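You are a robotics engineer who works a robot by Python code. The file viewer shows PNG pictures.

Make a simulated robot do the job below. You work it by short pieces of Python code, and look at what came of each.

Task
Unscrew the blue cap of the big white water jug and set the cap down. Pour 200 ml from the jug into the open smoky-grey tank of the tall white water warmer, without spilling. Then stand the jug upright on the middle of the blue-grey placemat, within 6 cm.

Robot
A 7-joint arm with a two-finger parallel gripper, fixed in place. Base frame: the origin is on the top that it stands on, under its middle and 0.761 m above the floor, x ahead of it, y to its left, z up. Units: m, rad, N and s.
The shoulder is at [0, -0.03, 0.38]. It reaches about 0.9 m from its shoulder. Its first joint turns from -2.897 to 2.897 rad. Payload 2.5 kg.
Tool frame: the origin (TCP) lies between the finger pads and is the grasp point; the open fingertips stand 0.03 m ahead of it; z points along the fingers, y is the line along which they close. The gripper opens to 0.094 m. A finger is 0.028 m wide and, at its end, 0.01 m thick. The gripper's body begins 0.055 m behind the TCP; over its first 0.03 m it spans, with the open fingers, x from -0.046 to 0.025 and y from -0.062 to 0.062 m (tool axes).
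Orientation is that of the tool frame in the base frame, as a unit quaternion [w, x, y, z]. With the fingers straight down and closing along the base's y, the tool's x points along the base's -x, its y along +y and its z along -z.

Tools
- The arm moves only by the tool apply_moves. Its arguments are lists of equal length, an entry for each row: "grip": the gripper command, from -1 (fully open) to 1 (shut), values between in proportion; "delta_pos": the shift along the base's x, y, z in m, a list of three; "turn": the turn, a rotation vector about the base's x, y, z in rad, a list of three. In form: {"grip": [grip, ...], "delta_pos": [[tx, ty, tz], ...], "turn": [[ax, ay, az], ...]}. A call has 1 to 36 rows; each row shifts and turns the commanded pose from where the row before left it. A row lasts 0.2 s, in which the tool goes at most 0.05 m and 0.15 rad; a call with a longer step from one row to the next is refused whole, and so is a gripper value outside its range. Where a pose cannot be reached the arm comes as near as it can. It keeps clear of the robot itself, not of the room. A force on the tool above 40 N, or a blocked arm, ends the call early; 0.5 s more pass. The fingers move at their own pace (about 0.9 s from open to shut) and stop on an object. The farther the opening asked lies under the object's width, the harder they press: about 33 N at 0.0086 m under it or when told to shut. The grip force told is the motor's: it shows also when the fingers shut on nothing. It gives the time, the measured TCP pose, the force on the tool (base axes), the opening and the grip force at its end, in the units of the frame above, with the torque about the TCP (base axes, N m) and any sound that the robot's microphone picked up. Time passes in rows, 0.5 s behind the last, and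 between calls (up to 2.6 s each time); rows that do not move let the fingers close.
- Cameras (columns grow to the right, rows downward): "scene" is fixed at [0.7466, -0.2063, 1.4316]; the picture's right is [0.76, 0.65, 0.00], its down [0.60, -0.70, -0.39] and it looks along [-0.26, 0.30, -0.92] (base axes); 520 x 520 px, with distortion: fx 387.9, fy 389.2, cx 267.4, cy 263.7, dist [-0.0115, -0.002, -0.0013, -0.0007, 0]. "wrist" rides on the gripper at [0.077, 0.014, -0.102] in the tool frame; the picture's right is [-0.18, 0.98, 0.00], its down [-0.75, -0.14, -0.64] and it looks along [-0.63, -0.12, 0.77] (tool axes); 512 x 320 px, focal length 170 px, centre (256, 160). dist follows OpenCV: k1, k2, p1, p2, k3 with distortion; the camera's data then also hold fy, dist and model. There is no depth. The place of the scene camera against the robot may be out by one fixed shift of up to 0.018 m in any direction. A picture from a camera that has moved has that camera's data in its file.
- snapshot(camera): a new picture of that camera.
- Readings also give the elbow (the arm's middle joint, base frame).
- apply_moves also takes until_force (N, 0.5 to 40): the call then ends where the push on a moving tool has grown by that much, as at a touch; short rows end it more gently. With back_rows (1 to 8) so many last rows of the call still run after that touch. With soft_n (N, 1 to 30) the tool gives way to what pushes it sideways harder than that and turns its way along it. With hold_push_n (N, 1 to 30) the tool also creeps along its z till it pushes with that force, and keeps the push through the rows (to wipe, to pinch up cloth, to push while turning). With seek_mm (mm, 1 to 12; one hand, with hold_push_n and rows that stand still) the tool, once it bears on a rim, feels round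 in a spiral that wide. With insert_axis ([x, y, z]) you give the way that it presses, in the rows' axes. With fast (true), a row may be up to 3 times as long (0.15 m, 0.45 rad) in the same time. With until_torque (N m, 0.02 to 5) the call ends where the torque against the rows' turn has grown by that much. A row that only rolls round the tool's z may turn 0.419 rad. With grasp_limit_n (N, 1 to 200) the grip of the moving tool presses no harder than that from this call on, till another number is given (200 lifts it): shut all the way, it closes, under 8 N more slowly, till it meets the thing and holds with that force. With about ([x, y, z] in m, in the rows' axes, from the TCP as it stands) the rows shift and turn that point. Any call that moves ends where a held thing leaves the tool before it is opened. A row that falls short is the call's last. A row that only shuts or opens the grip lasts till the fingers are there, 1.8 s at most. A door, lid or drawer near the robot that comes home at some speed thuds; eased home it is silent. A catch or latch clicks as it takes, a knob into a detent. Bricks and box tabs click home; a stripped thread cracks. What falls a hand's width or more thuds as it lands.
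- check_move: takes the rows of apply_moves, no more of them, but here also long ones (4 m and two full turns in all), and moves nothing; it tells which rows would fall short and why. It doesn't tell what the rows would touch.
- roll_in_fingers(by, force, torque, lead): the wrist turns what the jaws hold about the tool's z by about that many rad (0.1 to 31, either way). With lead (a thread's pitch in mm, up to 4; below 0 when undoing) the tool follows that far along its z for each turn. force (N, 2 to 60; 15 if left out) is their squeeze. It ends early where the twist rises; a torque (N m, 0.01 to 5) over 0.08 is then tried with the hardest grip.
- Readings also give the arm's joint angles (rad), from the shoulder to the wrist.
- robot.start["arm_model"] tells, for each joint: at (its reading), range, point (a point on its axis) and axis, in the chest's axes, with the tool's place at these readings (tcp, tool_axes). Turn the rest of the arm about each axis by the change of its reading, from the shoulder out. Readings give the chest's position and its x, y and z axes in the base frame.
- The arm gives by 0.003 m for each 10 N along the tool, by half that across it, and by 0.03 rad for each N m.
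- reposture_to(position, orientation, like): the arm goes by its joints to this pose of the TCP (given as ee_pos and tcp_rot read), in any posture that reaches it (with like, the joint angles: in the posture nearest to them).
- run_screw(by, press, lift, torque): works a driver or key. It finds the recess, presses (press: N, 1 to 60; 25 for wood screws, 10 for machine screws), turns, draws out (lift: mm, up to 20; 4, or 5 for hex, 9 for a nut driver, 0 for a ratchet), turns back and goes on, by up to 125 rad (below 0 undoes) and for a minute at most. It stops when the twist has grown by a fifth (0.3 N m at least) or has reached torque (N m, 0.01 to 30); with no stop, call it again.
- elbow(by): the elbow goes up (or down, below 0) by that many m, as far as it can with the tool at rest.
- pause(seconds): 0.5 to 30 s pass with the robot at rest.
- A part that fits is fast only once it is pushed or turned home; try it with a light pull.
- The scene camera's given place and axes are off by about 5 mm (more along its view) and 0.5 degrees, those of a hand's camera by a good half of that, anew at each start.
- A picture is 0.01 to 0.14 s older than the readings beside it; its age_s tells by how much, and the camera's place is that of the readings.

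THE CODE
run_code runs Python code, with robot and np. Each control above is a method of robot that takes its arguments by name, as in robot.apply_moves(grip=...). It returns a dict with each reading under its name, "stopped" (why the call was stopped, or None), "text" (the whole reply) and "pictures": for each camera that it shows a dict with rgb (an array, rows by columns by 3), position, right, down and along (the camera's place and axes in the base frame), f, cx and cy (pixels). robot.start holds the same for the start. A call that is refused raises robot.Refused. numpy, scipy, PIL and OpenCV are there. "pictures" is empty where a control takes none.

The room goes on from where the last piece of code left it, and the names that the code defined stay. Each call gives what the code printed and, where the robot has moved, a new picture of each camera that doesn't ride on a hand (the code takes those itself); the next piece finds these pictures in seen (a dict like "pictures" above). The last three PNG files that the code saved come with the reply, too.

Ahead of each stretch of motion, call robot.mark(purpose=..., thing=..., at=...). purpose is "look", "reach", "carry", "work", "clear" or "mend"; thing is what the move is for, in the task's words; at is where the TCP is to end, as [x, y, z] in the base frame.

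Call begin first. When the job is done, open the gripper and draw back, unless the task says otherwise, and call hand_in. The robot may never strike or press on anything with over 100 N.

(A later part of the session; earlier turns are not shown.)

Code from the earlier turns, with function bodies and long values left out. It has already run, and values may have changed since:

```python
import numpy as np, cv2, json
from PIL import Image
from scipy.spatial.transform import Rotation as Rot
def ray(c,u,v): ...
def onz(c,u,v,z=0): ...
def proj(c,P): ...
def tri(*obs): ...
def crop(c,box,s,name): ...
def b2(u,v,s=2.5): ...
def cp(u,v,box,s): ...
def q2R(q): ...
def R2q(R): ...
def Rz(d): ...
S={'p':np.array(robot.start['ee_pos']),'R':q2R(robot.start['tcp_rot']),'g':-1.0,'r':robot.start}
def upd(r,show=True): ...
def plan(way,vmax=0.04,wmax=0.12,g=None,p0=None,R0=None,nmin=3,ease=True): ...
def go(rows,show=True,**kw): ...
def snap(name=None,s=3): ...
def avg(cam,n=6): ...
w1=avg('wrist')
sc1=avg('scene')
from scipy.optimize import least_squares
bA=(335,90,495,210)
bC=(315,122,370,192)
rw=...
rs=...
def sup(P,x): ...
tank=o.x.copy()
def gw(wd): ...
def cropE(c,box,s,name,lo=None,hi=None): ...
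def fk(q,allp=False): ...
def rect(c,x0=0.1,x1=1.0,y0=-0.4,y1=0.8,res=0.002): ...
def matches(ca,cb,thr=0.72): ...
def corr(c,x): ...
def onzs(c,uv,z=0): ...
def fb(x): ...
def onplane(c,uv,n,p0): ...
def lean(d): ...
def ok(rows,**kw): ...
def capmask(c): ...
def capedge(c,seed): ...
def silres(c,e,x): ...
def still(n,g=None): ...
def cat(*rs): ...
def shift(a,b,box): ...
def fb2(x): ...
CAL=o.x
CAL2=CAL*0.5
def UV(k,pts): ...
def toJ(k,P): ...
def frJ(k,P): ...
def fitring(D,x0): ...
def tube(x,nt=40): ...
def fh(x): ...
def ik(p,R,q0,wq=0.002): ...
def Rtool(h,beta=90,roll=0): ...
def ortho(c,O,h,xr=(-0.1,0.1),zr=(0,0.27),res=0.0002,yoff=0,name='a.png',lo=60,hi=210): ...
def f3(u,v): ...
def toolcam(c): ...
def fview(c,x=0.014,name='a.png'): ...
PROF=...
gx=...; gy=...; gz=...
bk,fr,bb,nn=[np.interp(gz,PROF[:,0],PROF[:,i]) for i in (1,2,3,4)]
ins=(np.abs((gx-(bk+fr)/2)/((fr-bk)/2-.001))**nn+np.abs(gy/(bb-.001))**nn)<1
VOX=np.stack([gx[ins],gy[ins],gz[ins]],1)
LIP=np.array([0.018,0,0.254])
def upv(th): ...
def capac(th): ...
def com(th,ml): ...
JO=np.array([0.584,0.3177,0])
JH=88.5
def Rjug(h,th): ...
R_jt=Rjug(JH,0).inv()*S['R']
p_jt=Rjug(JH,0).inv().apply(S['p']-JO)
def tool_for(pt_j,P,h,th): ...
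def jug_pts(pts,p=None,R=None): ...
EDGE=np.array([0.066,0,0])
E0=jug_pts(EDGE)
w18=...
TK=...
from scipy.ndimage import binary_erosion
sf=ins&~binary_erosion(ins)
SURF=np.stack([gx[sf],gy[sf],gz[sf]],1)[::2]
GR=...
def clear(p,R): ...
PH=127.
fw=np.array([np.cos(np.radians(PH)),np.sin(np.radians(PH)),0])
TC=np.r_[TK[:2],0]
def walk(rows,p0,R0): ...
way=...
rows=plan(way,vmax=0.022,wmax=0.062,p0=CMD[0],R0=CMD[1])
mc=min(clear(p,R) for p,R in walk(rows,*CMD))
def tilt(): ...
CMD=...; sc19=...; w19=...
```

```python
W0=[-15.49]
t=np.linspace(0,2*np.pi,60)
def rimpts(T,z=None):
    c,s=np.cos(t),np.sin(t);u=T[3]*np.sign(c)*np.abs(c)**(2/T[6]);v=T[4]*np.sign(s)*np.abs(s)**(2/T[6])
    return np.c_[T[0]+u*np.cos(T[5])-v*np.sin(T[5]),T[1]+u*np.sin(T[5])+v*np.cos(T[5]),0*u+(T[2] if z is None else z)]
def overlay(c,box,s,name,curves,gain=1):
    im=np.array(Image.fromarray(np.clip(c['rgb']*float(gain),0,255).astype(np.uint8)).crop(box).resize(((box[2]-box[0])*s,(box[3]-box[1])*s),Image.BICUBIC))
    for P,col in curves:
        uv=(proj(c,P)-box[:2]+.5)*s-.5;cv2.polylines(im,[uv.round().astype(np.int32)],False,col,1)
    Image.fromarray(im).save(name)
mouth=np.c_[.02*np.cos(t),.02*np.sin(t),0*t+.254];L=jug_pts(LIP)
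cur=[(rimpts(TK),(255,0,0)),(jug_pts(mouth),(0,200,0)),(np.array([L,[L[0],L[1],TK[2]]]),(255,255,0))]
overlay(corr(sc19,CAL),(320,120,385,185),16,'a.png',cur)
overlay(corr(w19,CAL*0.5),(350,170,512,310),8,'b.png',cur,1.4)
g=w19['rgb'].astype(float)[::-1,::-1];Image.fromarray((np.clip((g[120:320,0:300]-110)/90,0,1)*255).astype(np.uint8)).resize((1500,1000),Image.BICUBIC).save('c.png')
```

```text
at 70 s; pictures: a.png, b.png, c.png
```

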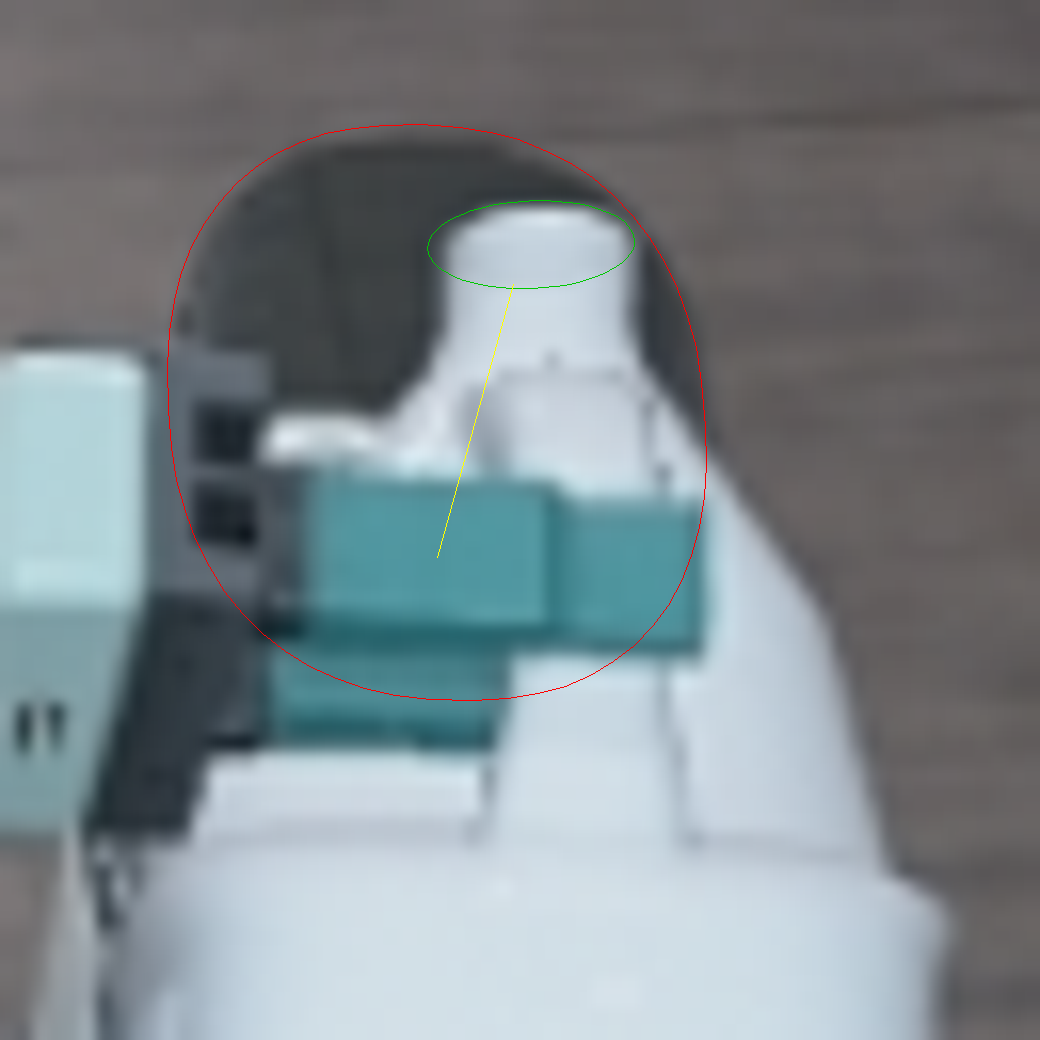

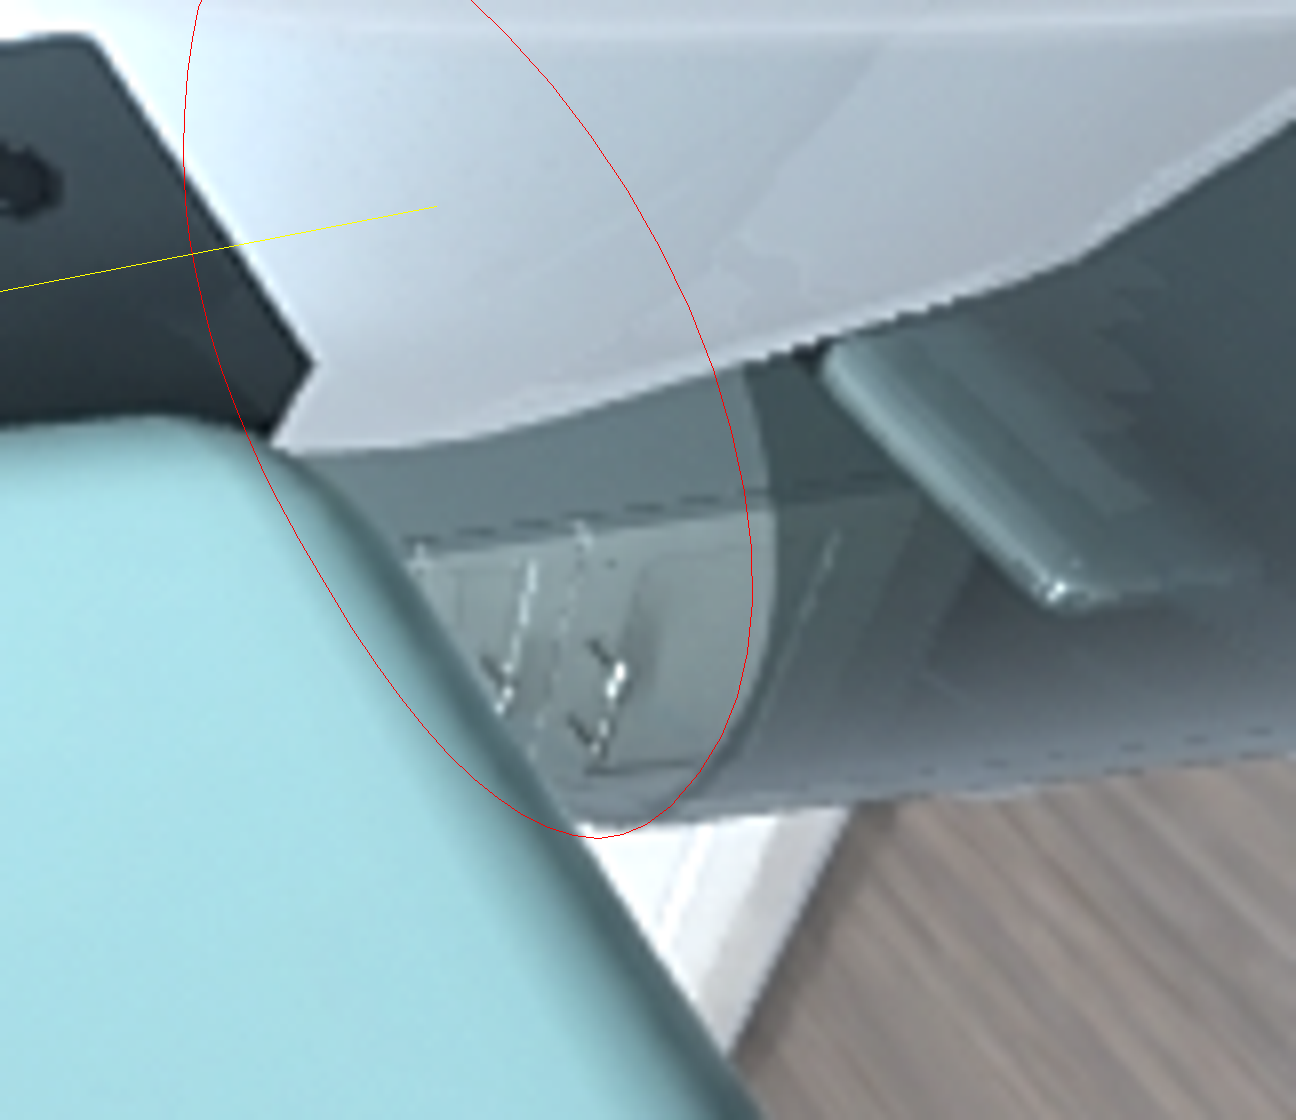

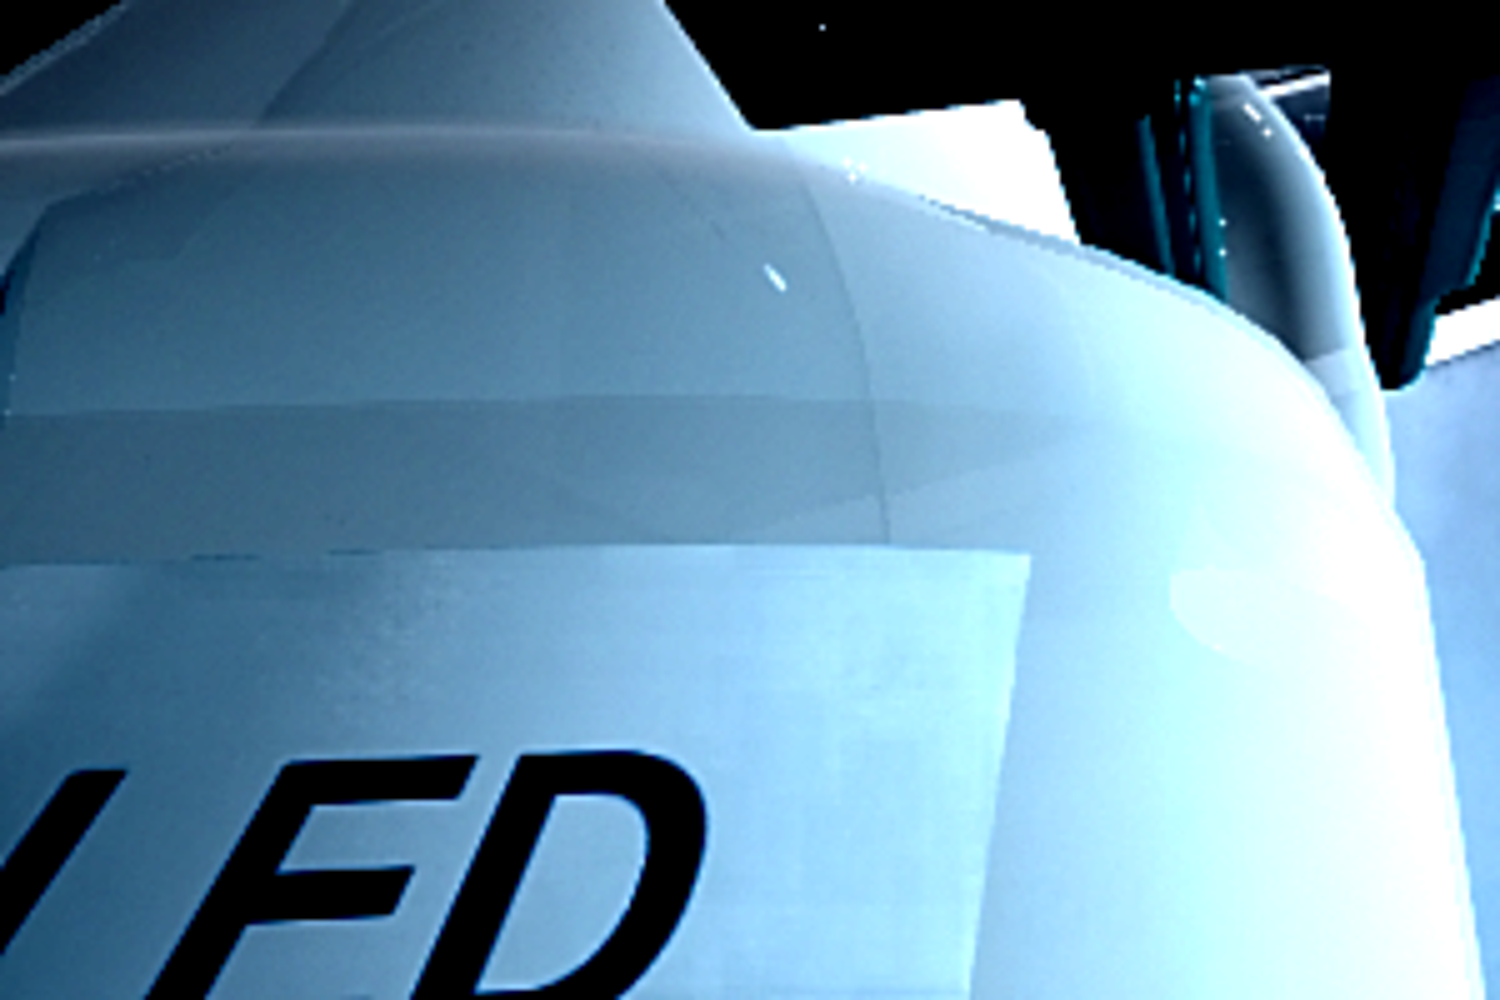

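```python
def inside_val(Pj):
    bk,fr,bb,nn=[np.interp(Pj[:,2],PROF[:,0],PROF[:,i]) for i in (1,2,3,4)]
    return np.abs((Pj[:,0]-(bk+fr)/2)/((fr-bk)/2-.001))**nn+np.abs(Pj[:,1]/(bb-.001))**nn
def hitjug(u,v):
    # u,v in the raw wrist picture; returns the point in the jug frame
    p,d=ray(toolcam(w19),u,v);s=np.linspace(0.01,0.2,3801);Pj=p_jt+R_jt.apply(p+s[:,None]*d);i=np.argmax(inside_val(Pj)<1);return Pj[i]
def unflip(U,V): return 511-U,319-V
def vol_at(Pj):
    up=(S['R']*R_jt.inv()).inv().apply([0,0,1]);h=(VOX-Pj)@up
    return np.clip(0.5-h/0.002,0,1).sum()*8e-3,(Pj-LIP)@up
def waterline(c,guess,V0=208,V1=226,half=30):
    g=c['rgb'].astype(float).mean(2)[::-1,::-1];us=np.arange(int(guess-half),int(guess+half));best=None
    for sl in np.linspace(-0.6,0.6,25):
        Vs=np.arange(V0,V1);prof=np.mean([np.interp(us+sl*(V-217),np.arange(512),g[V]) for V in Vs],0)
        dd=np.gradient(cv2.GaussianBlur(prof[None],(0,0),0.7)[0]);dd=dd-np.median(dd);i=np.argmax(np.abs(dd[1:-1]))+1
        if best is None or abs(dd[i])>best[0]:
            a,b,c_=np.abs(dd[i-1:i+2]);best=(abs(dd[i]),us[i]+.5*(a-c_)/(a-2*b+c_),sl)
    return best
wl=waterline(w19,176);print(wl)
for U,V in [(wl[1],217),(161,156),(171,182),(177.3,227)]:
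    Pj=hitjug(*unflip(U,V));print(U,V,Pj,vol_at(Pj))
print(vol_at(hitjug(*unflip(wl[1]-1,217))))
# upright line in w17
for U,V in [(140,268),(165,272),(40,269)]:
    Pj=hitjug(*unflip(U,V));print('upright',Pj,(VOX[:,2]<Pj[2]).sum()*8e-3)
```

```text
(np.float64(1.3528923965084658), np.float64(176.80285554976118), np.float64(0.1499999999999999))
176.80285554976118 217 [-0.0372  0.0666  0.0968] (np.float64(2601.073374025424), np.float64(0.004708886931427237))
161 156 [-0.0213  0.0603  0.1258] (np.float64(2437.4342399697184), np.float64(-0.0016321811762203685))
171 182 [-0.0325  0.0668  0.1084] (np.float64(2578.256040868705), np.float64(0.003795080837705962))
177.3 227 [-0.0379  0.0662  0.0941] (np.float64(2597.048093192465), np.float64(0.004547124939623865))
(np.float64(2594.9207322895463), np.float64(0.004461747434998246))
upright [-0.0321  0.0674  0.0847] 1484.32
upright [-0.0377  0.0663  0.0838] 1484.32
upright [-0.0109  0.0689  0.0852] 1520.096
at 70 s; pictures: none, as the robot has not moved
```

```python
def wcurve(up,ml):
    h=np.sort(VOX@up)[int(ml/8e-3)];out=[]
    for z in np.arange(0.06,0.2,0.002):
        bk,fr,bb,nn=[np.interp(z,PROF[:,0],PROF[:,i]) for i in (1,2,3,4)]
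        x=(h-up[2]*z)/up[0];u=(x-(bk+fr)/2)/((fr-bk)/2-.001)
        if abs(u)<1: out.append([x,(bb-.001)*(1-abs(u)**nn)**(1/nn),z])
    return np.array(out)
def showw(c,up,name,mls=(1490,1290),lo=105,hi=185):
    g=c['rgb'].astype(float).mean(2)[::-1,::-1];im=np.array(Image.fromarray((np.clip((g[80:280,0:250]-lo)/(hi-lo),0,1)*255).astype(np.uint8)).resize((1250,1000),Image.BICUBIC).convert('RGB'))
    for ml,col in zip(mls,[(255,0,0),(0,160,255)]):
        for sg in (1,-1):
            P=R_jt.inv().apply(wcurve(up,ml)*[1,sg,1]-p_jt);uv=proj(toolcam(c),P);UVf=np.c_[511-uv[:,0],319-uv[:,1]-80]
            for q in ((UVf+.5)*5).astype(int): cv2.circle(im,tuple(int(x) for x in q),1,col,-1)
    Image.fromarray(im).save(name)
showw(w19,upv(tilt()),'a.png');showw(w18,upv(32),'b.png')
```

```text
at 70 s; pictures: a.png, b.png
```

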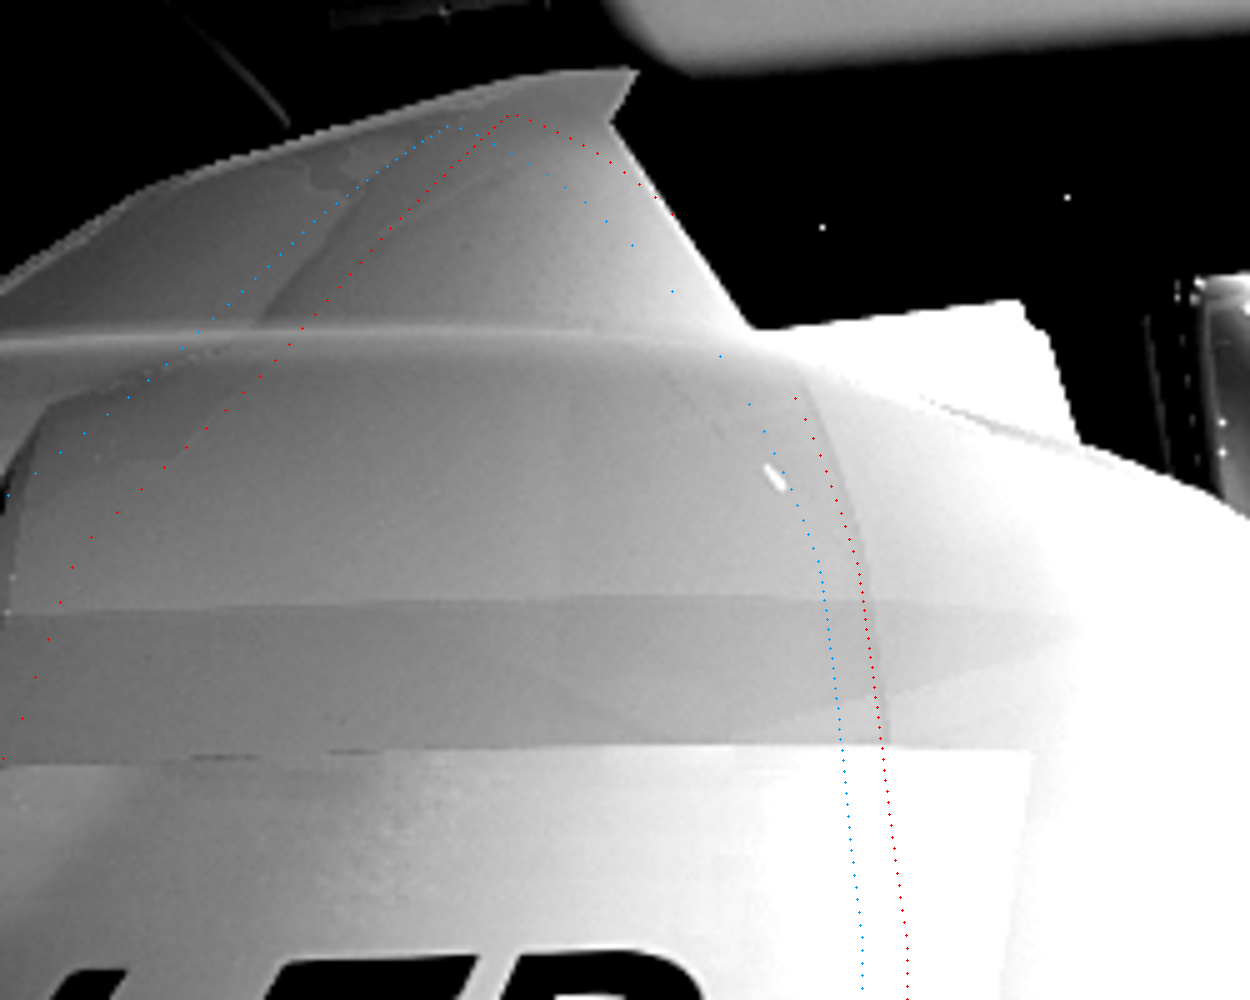

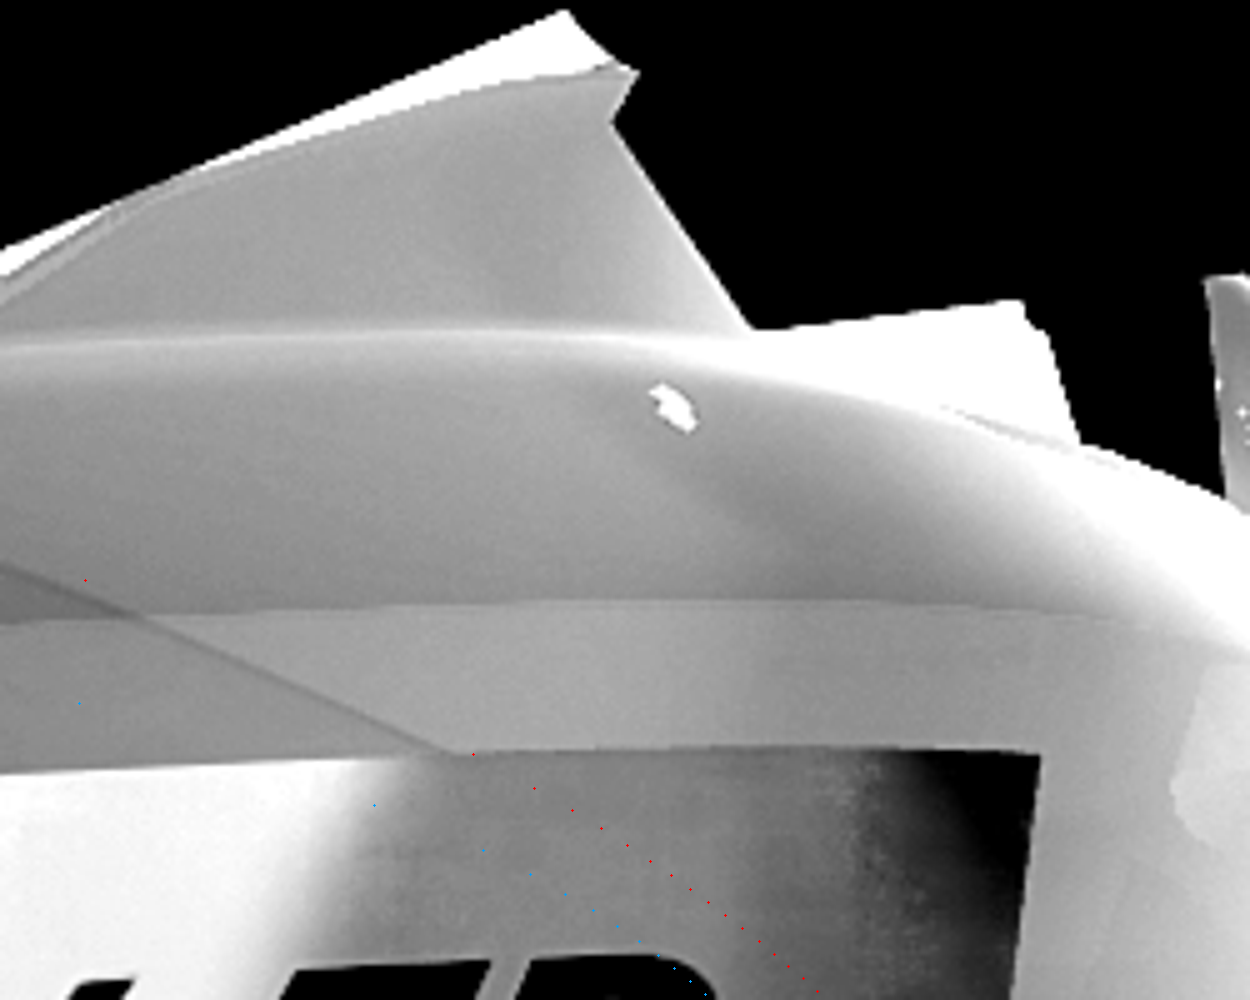

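```python
def pose_th(th):
    b=np.interp(th,[72,80,85],[.040,.032,.028]);dz=np.interp(th,[72,80,85,89],[.082,.066,.058,.052])
    return tool_for(LIP,TC-b*fw+[0,0,TK[2]+dz],PH,th)
def level(up,ml): 
    h=VOX@up;k=int(ml/8e-3);return np.partition(h,k)[k]
def farU(up,h):
    zs=np.arange(0.08,0.19,0.002);bk,fr,bb,nn=[np.interp(zs,PROF[:,0],PROF[:,i]) for i in (1,2,3,4)]
    x=(h-up[2]*zs)/up[0];u=(x-(bk+fr)/2)/((fr-bk)/2-.001);m=np.abs(u)<1
    P=np.c_[x[m],-(bb[m]-.001)*(1-np.abs(u[m])**nn[m])**(1/nn[m]),zs[m]]
    uv=proj(toolcam(w19),R_jt.inv().apply(P-p_jt));U=511-uv[:,0];V=319-uv[:,1];o=np.argsort(V);return np.interp(217,V[o],U[o])
THS=np.arange(70,97,2.);MLS=np.array([1100,1200,1300,1400,1490,1600])
TAB=np.array([[farU(upv(a),level(upv(a)+[0,1e-3,0],m)) for m in MLS] for a in THS]);print(TAB[[1,6,8,10]])
from scipy.interpolate import RectBivariateSpline
SPL=RectBivariateSpline(THS,MLS,TAB,kx=2,ky=1,s=0.3)
def ml_from(U,th):
    ms=np.linspace(1100,1600,101);return float(np.interp(U,SPL(th,ms)[0],ms))
def wline(c,guess,half=14):
    g=c['rgb'].astype(float).mean(2)[::-1,::-1];us=np.arange(guess-half,guess+half,0.25);best=None
    for sl in np.linspace(-0.3,0.35,14):
        Vs=np.r_[186:196,204:228];prof=np.mean([np.interp(us+sl*(V-217),np.arange(512),g[V]) for V in Vs],0)
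        sm=lambda s: cv2.GaussianBlur(prof[None],(0,0),s,borderType=cv2.BORDER_REPLICATE)[0]
        dd=sm(10)-sm(2.5);dd[:12]=0;dd[-12:]=0;i=np.argmax(dd)
        if best is None or dd[i]>best[0]: best=(round(float(dd[i]),2),float(us[i]),round(float(sl),2))
    return best
def jugshift(c): return np.array(shift(w19,c,(295,8,380,95))[:2],float)
wl=wline(w19,175);print(wl,ml_from(wl[1],tilt()))
way=[pose_th(a) for a in (76,80,82)]
rows=plan(way,vmax=0.006,wmax=0.028,p0=CMD[0],R0=CMD[1]);print(min(clear(p,R) for p,R in walk(rows,*CMD)))
if ok(rows):
    robot.mark(purpose='work',thing='pour 200 ml from the jug into the tank',at=pose_th(89)[0].tolist())
    r=go(rows,show=False);CMD=way[-1];TH=82.
    r=upd(robot.pause(seconds=3));print(tilt(),jug_pts(LIP))
    w20=avg('wrist',3);wl=wline(w20,172);print(wl,ml_from(wl[1],tilt()),jugshift(w20))
    showw(w20,upv(tilt()),'a.png')
    Image.fromarray(w20['rgb'][::-1,::-1]).resize((1536,960),Image.BICUBIC).save('b.png')
```

```text
[[158.3917 162.6486 166.7286 170.6738 174.1291 178.3518]
 [169.1379 172.9145 176.6358 180.3174 183.5875 187.5203]
 [172.8175 176.5081 180.16   183.7509 186.8704 190.5985]
 [176.4883 180.2931 184.0604 186.0329 189.6993 193.3453]]
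(1.62, 175.5, 0.15) 1519.2027573341245
0.01927655777327062
10 rows: every row is in reach
clock: 76.0
ee_pos: [0.4475, 0.5301, 0.5003]
tcp_rot: [0.633, -0.633, 0.315, -0.315]
contact_force: [-0.3, -0.3, -15.8]
mean force: [0.07, 0.15, -15.42]
moment: [0.48, 0.64, -0.01]
opening: 0.0243
grip_force: 32.6
joint angles: [-1.299, 0.639, -0.445, 1.604, 0.492, -0.607, -1.714]
elbow: [0.0816, 0.2013, 0.6548]
chest position: [-0.0002, -0.001, 0.3808]
chest axes: [[1.0, 0.0, -0.0002], [0.0, 1.0, -0.0003], [0.0002, 0.0003, 1.0]]
81.97106979704498 [0.3917 0.6239 0.4361]
(1.6, 182.75, 0.0) 1467.2019776255136 [1.5861 0.3344]
at 76 s; pictures: scene, a.png, b.png
```

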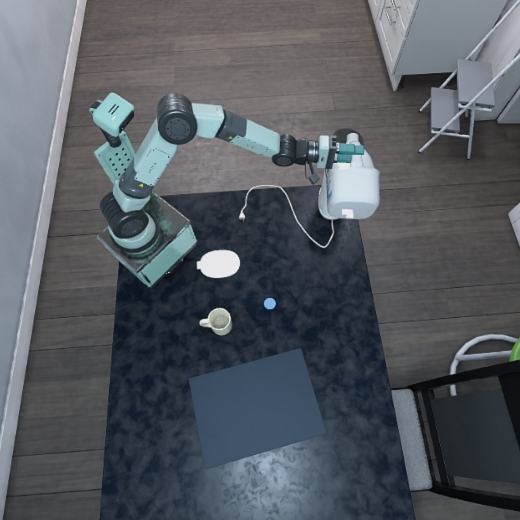

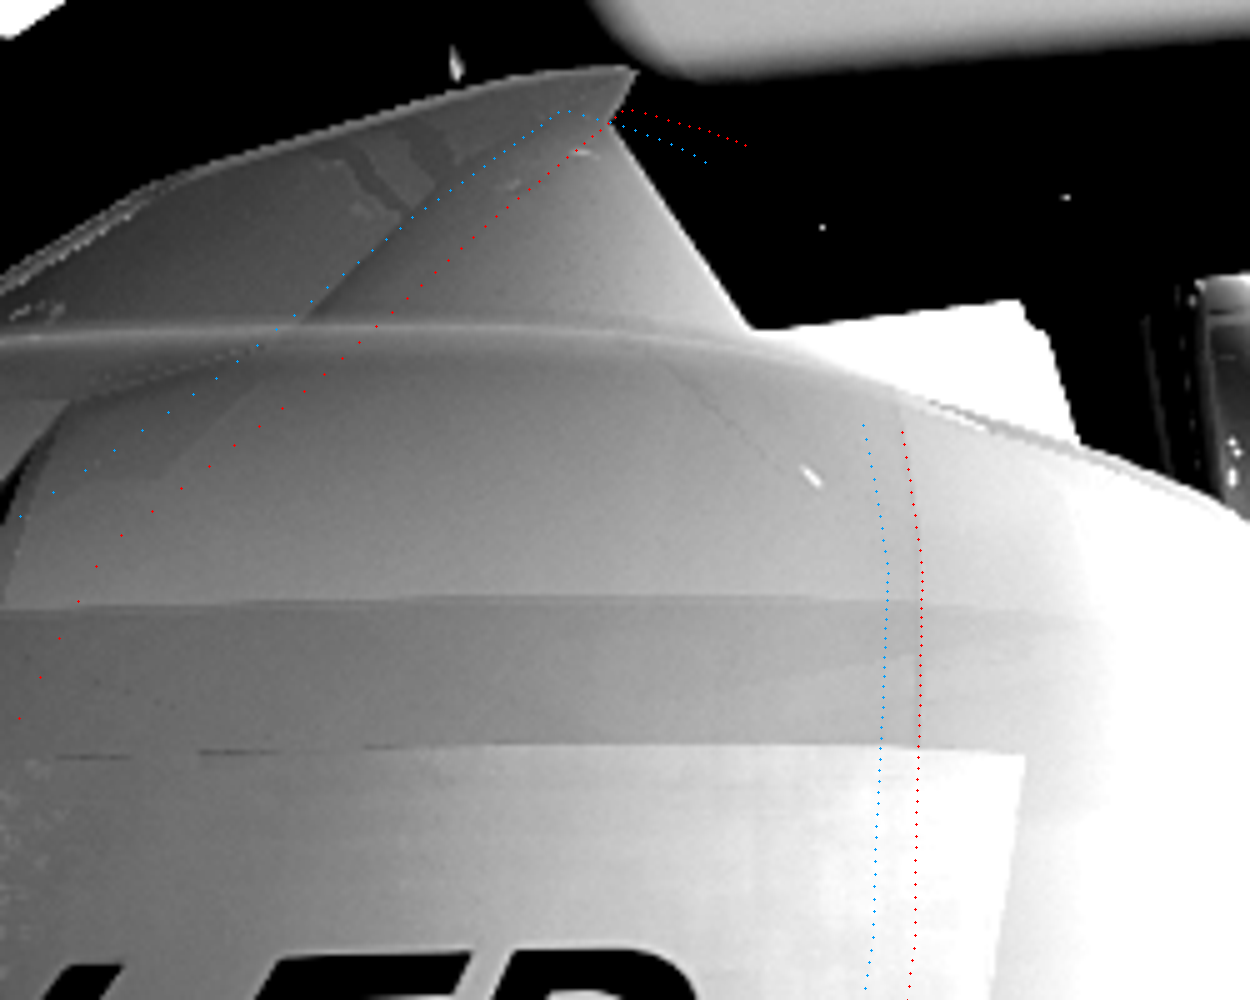

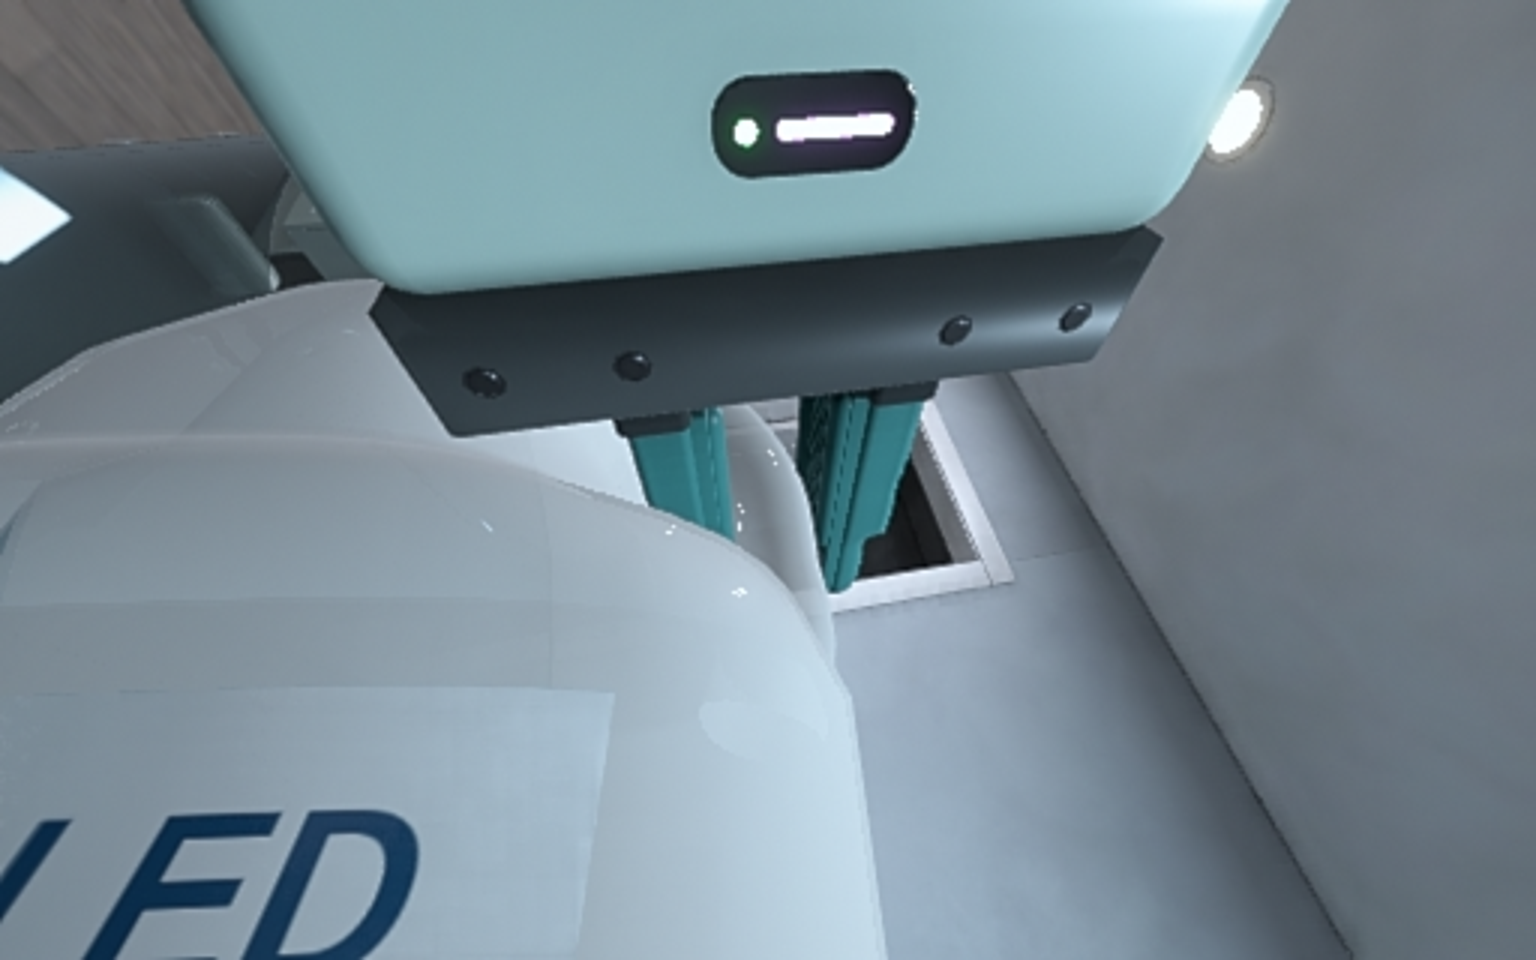

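```python
WB=15.46;U82=wl[1];ML82=ml_from(U82,81.97)
def tilt_rows(th,n):
    global CMD,TH
    ths=np.linspace(TH,th,n+1)[1:];ps=[CMD]+[pose_th(a) for a in ths]
    rows=dict(grip=[1.0]*n,delta_pos=[(ps[i+1][0]-ps[i][0]).tolist() for i in range(n)],turn=[(ps[i+1][1]*ps[i][1].inv()).as_rotvec().tolist() for i in range(n)])
    CMD=ps[-1];TH=th;return rows
x=np.zeros(2);Pk=np.diag([25.,4.]);tk=S['r']['clock'];LOG=[];PICS=[]
def kf(tm,z,sg):
    global x,Pk,tk
    dt=max(tm-tk,0);F=np.array([[1,dt],[0,1]]);q=40.
    x=F@x;Pk=F@Pk@F.T+q*np.array([[dt**3/3,dt**2/2],[dt**2/2,dt]]);tk=max(tm,tk)
    K=Pk[:,0]/(Pk[0,0]+sg**2);x=x+K*(z-x[0]);Pk=Pk-np.outer(K,Pk[0])
step=3.3;t0=S['r']['clock']
try:
    for it in range(30):
        if step: r=go(cat(tilt_rows(TH+step,4 if step>2 else 2),still(4)),show=False)
        else: r=upd(robot.pause(seconds=1.0),show=False)
        f=(WB+r['mean force'][2])/9.81e-3;kf(r['clock']-0.5,f,17.)
        rs_=robot.snapshot(camera='wrist');c=rs_['pictures']['wrist'];PICS.append(c);th=tilt()
        wl_=wline(c,float(SPL(th,ML82-4.5*(th-82)-np.clip(x[0],0,300))[0,0]),half=9);v=ML82-4.5*(th-82)-ml_from(wl_[1],th)
        if wl_[0]>0.7 and abs(v-x[0])<70: kf(r['clock'],v,18.)
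        V=x[0]+x[1]*(r['clock']-tk);rate=x[1]
        LOG.append((r['clock'],TH,th,f,v,V,rate));print('t %.1f th %.1f/%.1f force %.0f vis %.0f %s -> V %.0f rate %.1f'%(r['clock']-t0,TH,th,f,v,wl_,V,rate),r['moment'],r['opening'],[l for l in r['text'].split('\n') if 'sound' in l or 'hear' in l])
        if r['stopped'] or r['opening']>0.028 or V+max(rate,0)*1.1>=195: break
        step=0
        if V<40 and rate<12: step=1.2
        elif V<120 and rate<14: step=0.8
        elif V<175 and rate<6: step=0.5
        elif V>90 and rate>30: step=-0.8
        if TH+step>96: step=0
finally:
    r=go(cat(tilt_rows(TH-3.0,1),tilt_rows(82.,3)),show=False)
r=upd(robot.pause(seconds=5));print('poured by weight',(WB+r['mean force'][2])/9.81e-3)
w21=avg('wrist',3);wl=wline(w21,176,half=12);print(wl,tilt(),'poured by line',ML82-ml_from(wl[1],tilt()),jugshift(w21))
showw(w21,upv(tilt()),'a.png')
Image.fromarray(w21['rgb'][::-1,::-1]).resize((1536,960),Image.BICUBIC).save('b.png')
```

```text
t 1.7 th 85.3/85.4 force 17 vis -12 (0.28, 185.45099928769338, 0.05) -> V 4 rate 1.7 [0.59, 0.65, 0.02] 0.0245 []
t 3.7 th 86.5/86.4 force 17 vis 177 (0.2, 179.34779846897882, 0.1) -> V 15 rate 4.8 [0.56, 0.67, -0.01] 0.0245 []
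t 5.1 th 87.7/87.7 force 11 vis 21 (0.25, 185.72748895136442, 0.15) -> V 15 rate 2.6 [0.61, 0.65, 0.02] 0.0245 []
t 6.8 th 88.9/88.9 force 40 vis 27 (0.3, 185.89436524753492, 0.0) -> V 38 rate 8.0 [0.61, 0.68, 0.04] 0.0245 []
t 8.2 th 90.1/90.1 force 15 vis -97 (0.22, 191.0597670865295, 0.25) -> V 25 rate 0.7 [0.56, 0.67, -0.01] 0.0245 []
t 9.6 th 91.3/91.5 force 68 vis 133 (0.25, 184.46812716818084, -0.3) -> V 60 rate 11.4 [0.58, 0.71, 0.02] 0.0245 []
t 11.5 th 92.1/92.0 force 19 vis -108 (0.24, 192.43218410661757, 0.2) -> V 32 rate -3.3 [0.61, 0.66, 0.03] 0.0245 []
t 13.4 th 93.3/93.3 force 49 vis 7 (0.25, 189.46804234657895, 0.25) -> V 45 rate 2.2 [0.6, 0.69, -0.03] 0.0245 []
t 15.3 th 94.1/94.3 force 90 vis 236 (0.27, 182.28617517399164, -0.1) -> V 86 rate 12.8 [0.54, 0.63, 0.01] 0.0245 []
t 17.4 th 94.9/94.8 force 140 vis 310 (0.26, 180.0829352351395, -0.2) -> V 143 rate 21.4 [0.55, 0.64, -0.01] 0.0245 []
t 19.1 th 94.9/94.9 force 198 vis 309 (0.3, 178.70740547240135, -0.25) -> V 204 rate 28.7 [0.54, 0.6, -0.01] 0.0245 []
clock: 102.3
ee_pos: [0.4479, 0.5298, 0.5]
tcp_rot: [-0.632, 0.635, -0.313, 0.316]
contact_force: [-0.2, -0.6, -12.5]
mean force: [0.04, 0.0, -13.47]
moment: [0.46, 0.55, 0.0]
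opening: 0.0245
grip_force: 33.4
joint angles: [-1.304, 0.639, -0.454, 1.599, 0.496, -0.597, -1.723]
elbow: [0.0763, 0.1998, 0.6529]
chest position: [-0.0002, -0.001, 0.3808]
chest axes: [[1.0, 0.0, -0.0002], [0.0, 1.0, -0.0002], [0.0002, 0.0002, 1.0]]
poured by weight 202.8542303771662
(1.7, 176.75, 0.0) 82.29734707692316 poured by line 172.37081873985176 [2.9856 0.6723]
at 102 s; pictures: scene, a.png, b.png
```

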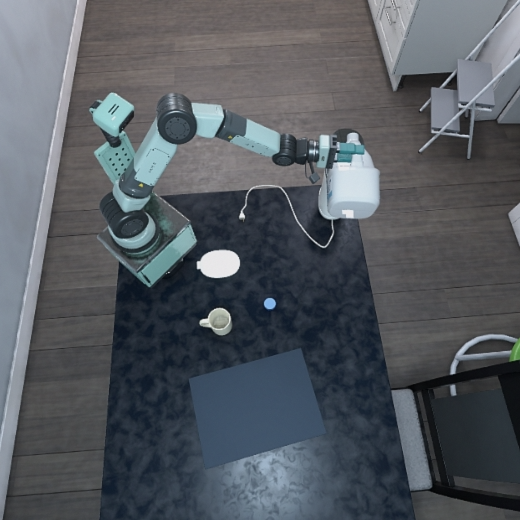

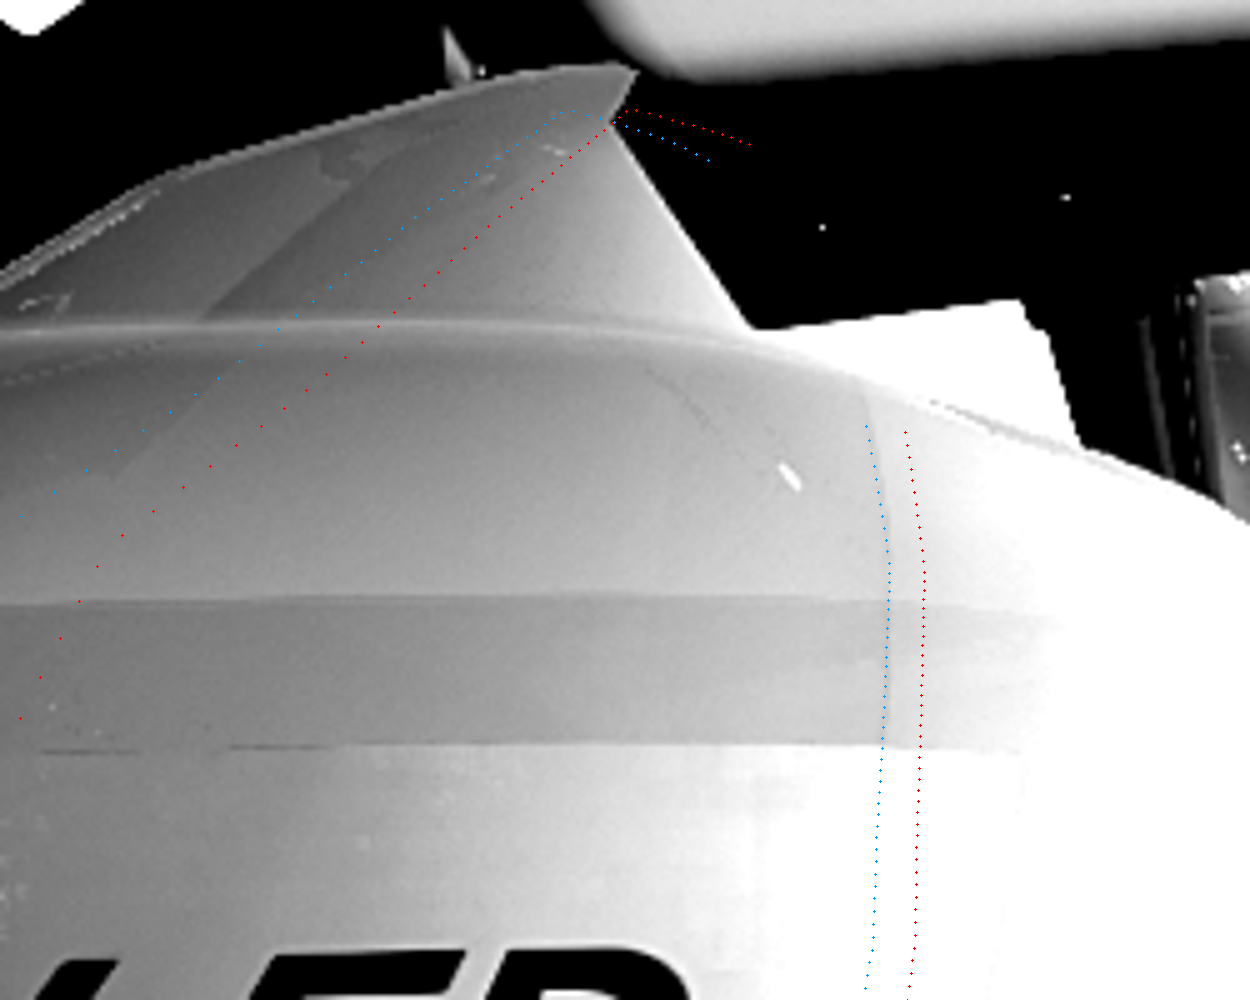

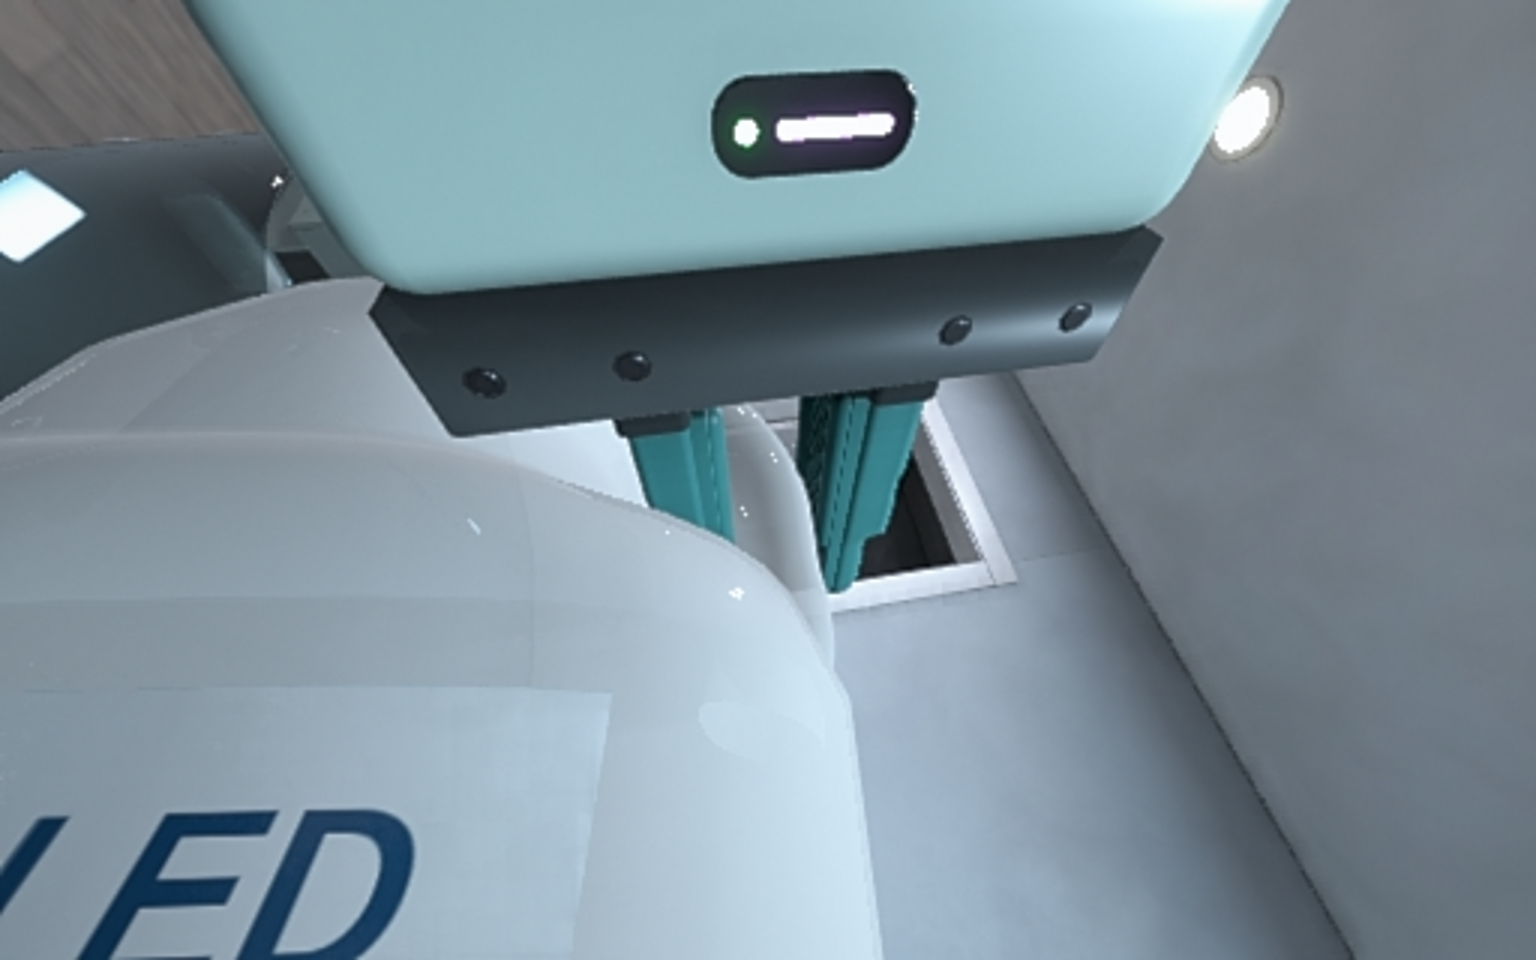

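```python
r=upd(robot.pause(seconds=8),show=False);print(r['mean force'],r['moment'])
tiles=[]
for c in [w20]+PICS+[w21]:
    g=c['rgb'][::-1,::-1][30:170,0:150].astype(float);tiles.append((np.clip((g-30)/150,0,1)*255).astype(np.uint8))
tiles+= [tiles[0]*0]*(16-len(tiles))
Image.fromarray(np.vstack([np.hstack(tiles[i*4:i*4+4]) for i in range(4)])).resize((1500,1400),Image.BICUBIC).save('a.png')
sc21=avg('scene',4)
Image.fromarray(np.hstack([sc19['rgb'][115:260,295:395],sc21['rgb'][115:260,295:395]])).resize((1400,1015),Image.BICUBIC).save('b.png')
```

```text
[-0.02, 0.07, -13.36] [0.47, 0.53, 0.01]
at 110 s; pictures: scene, a.png, b.png
```

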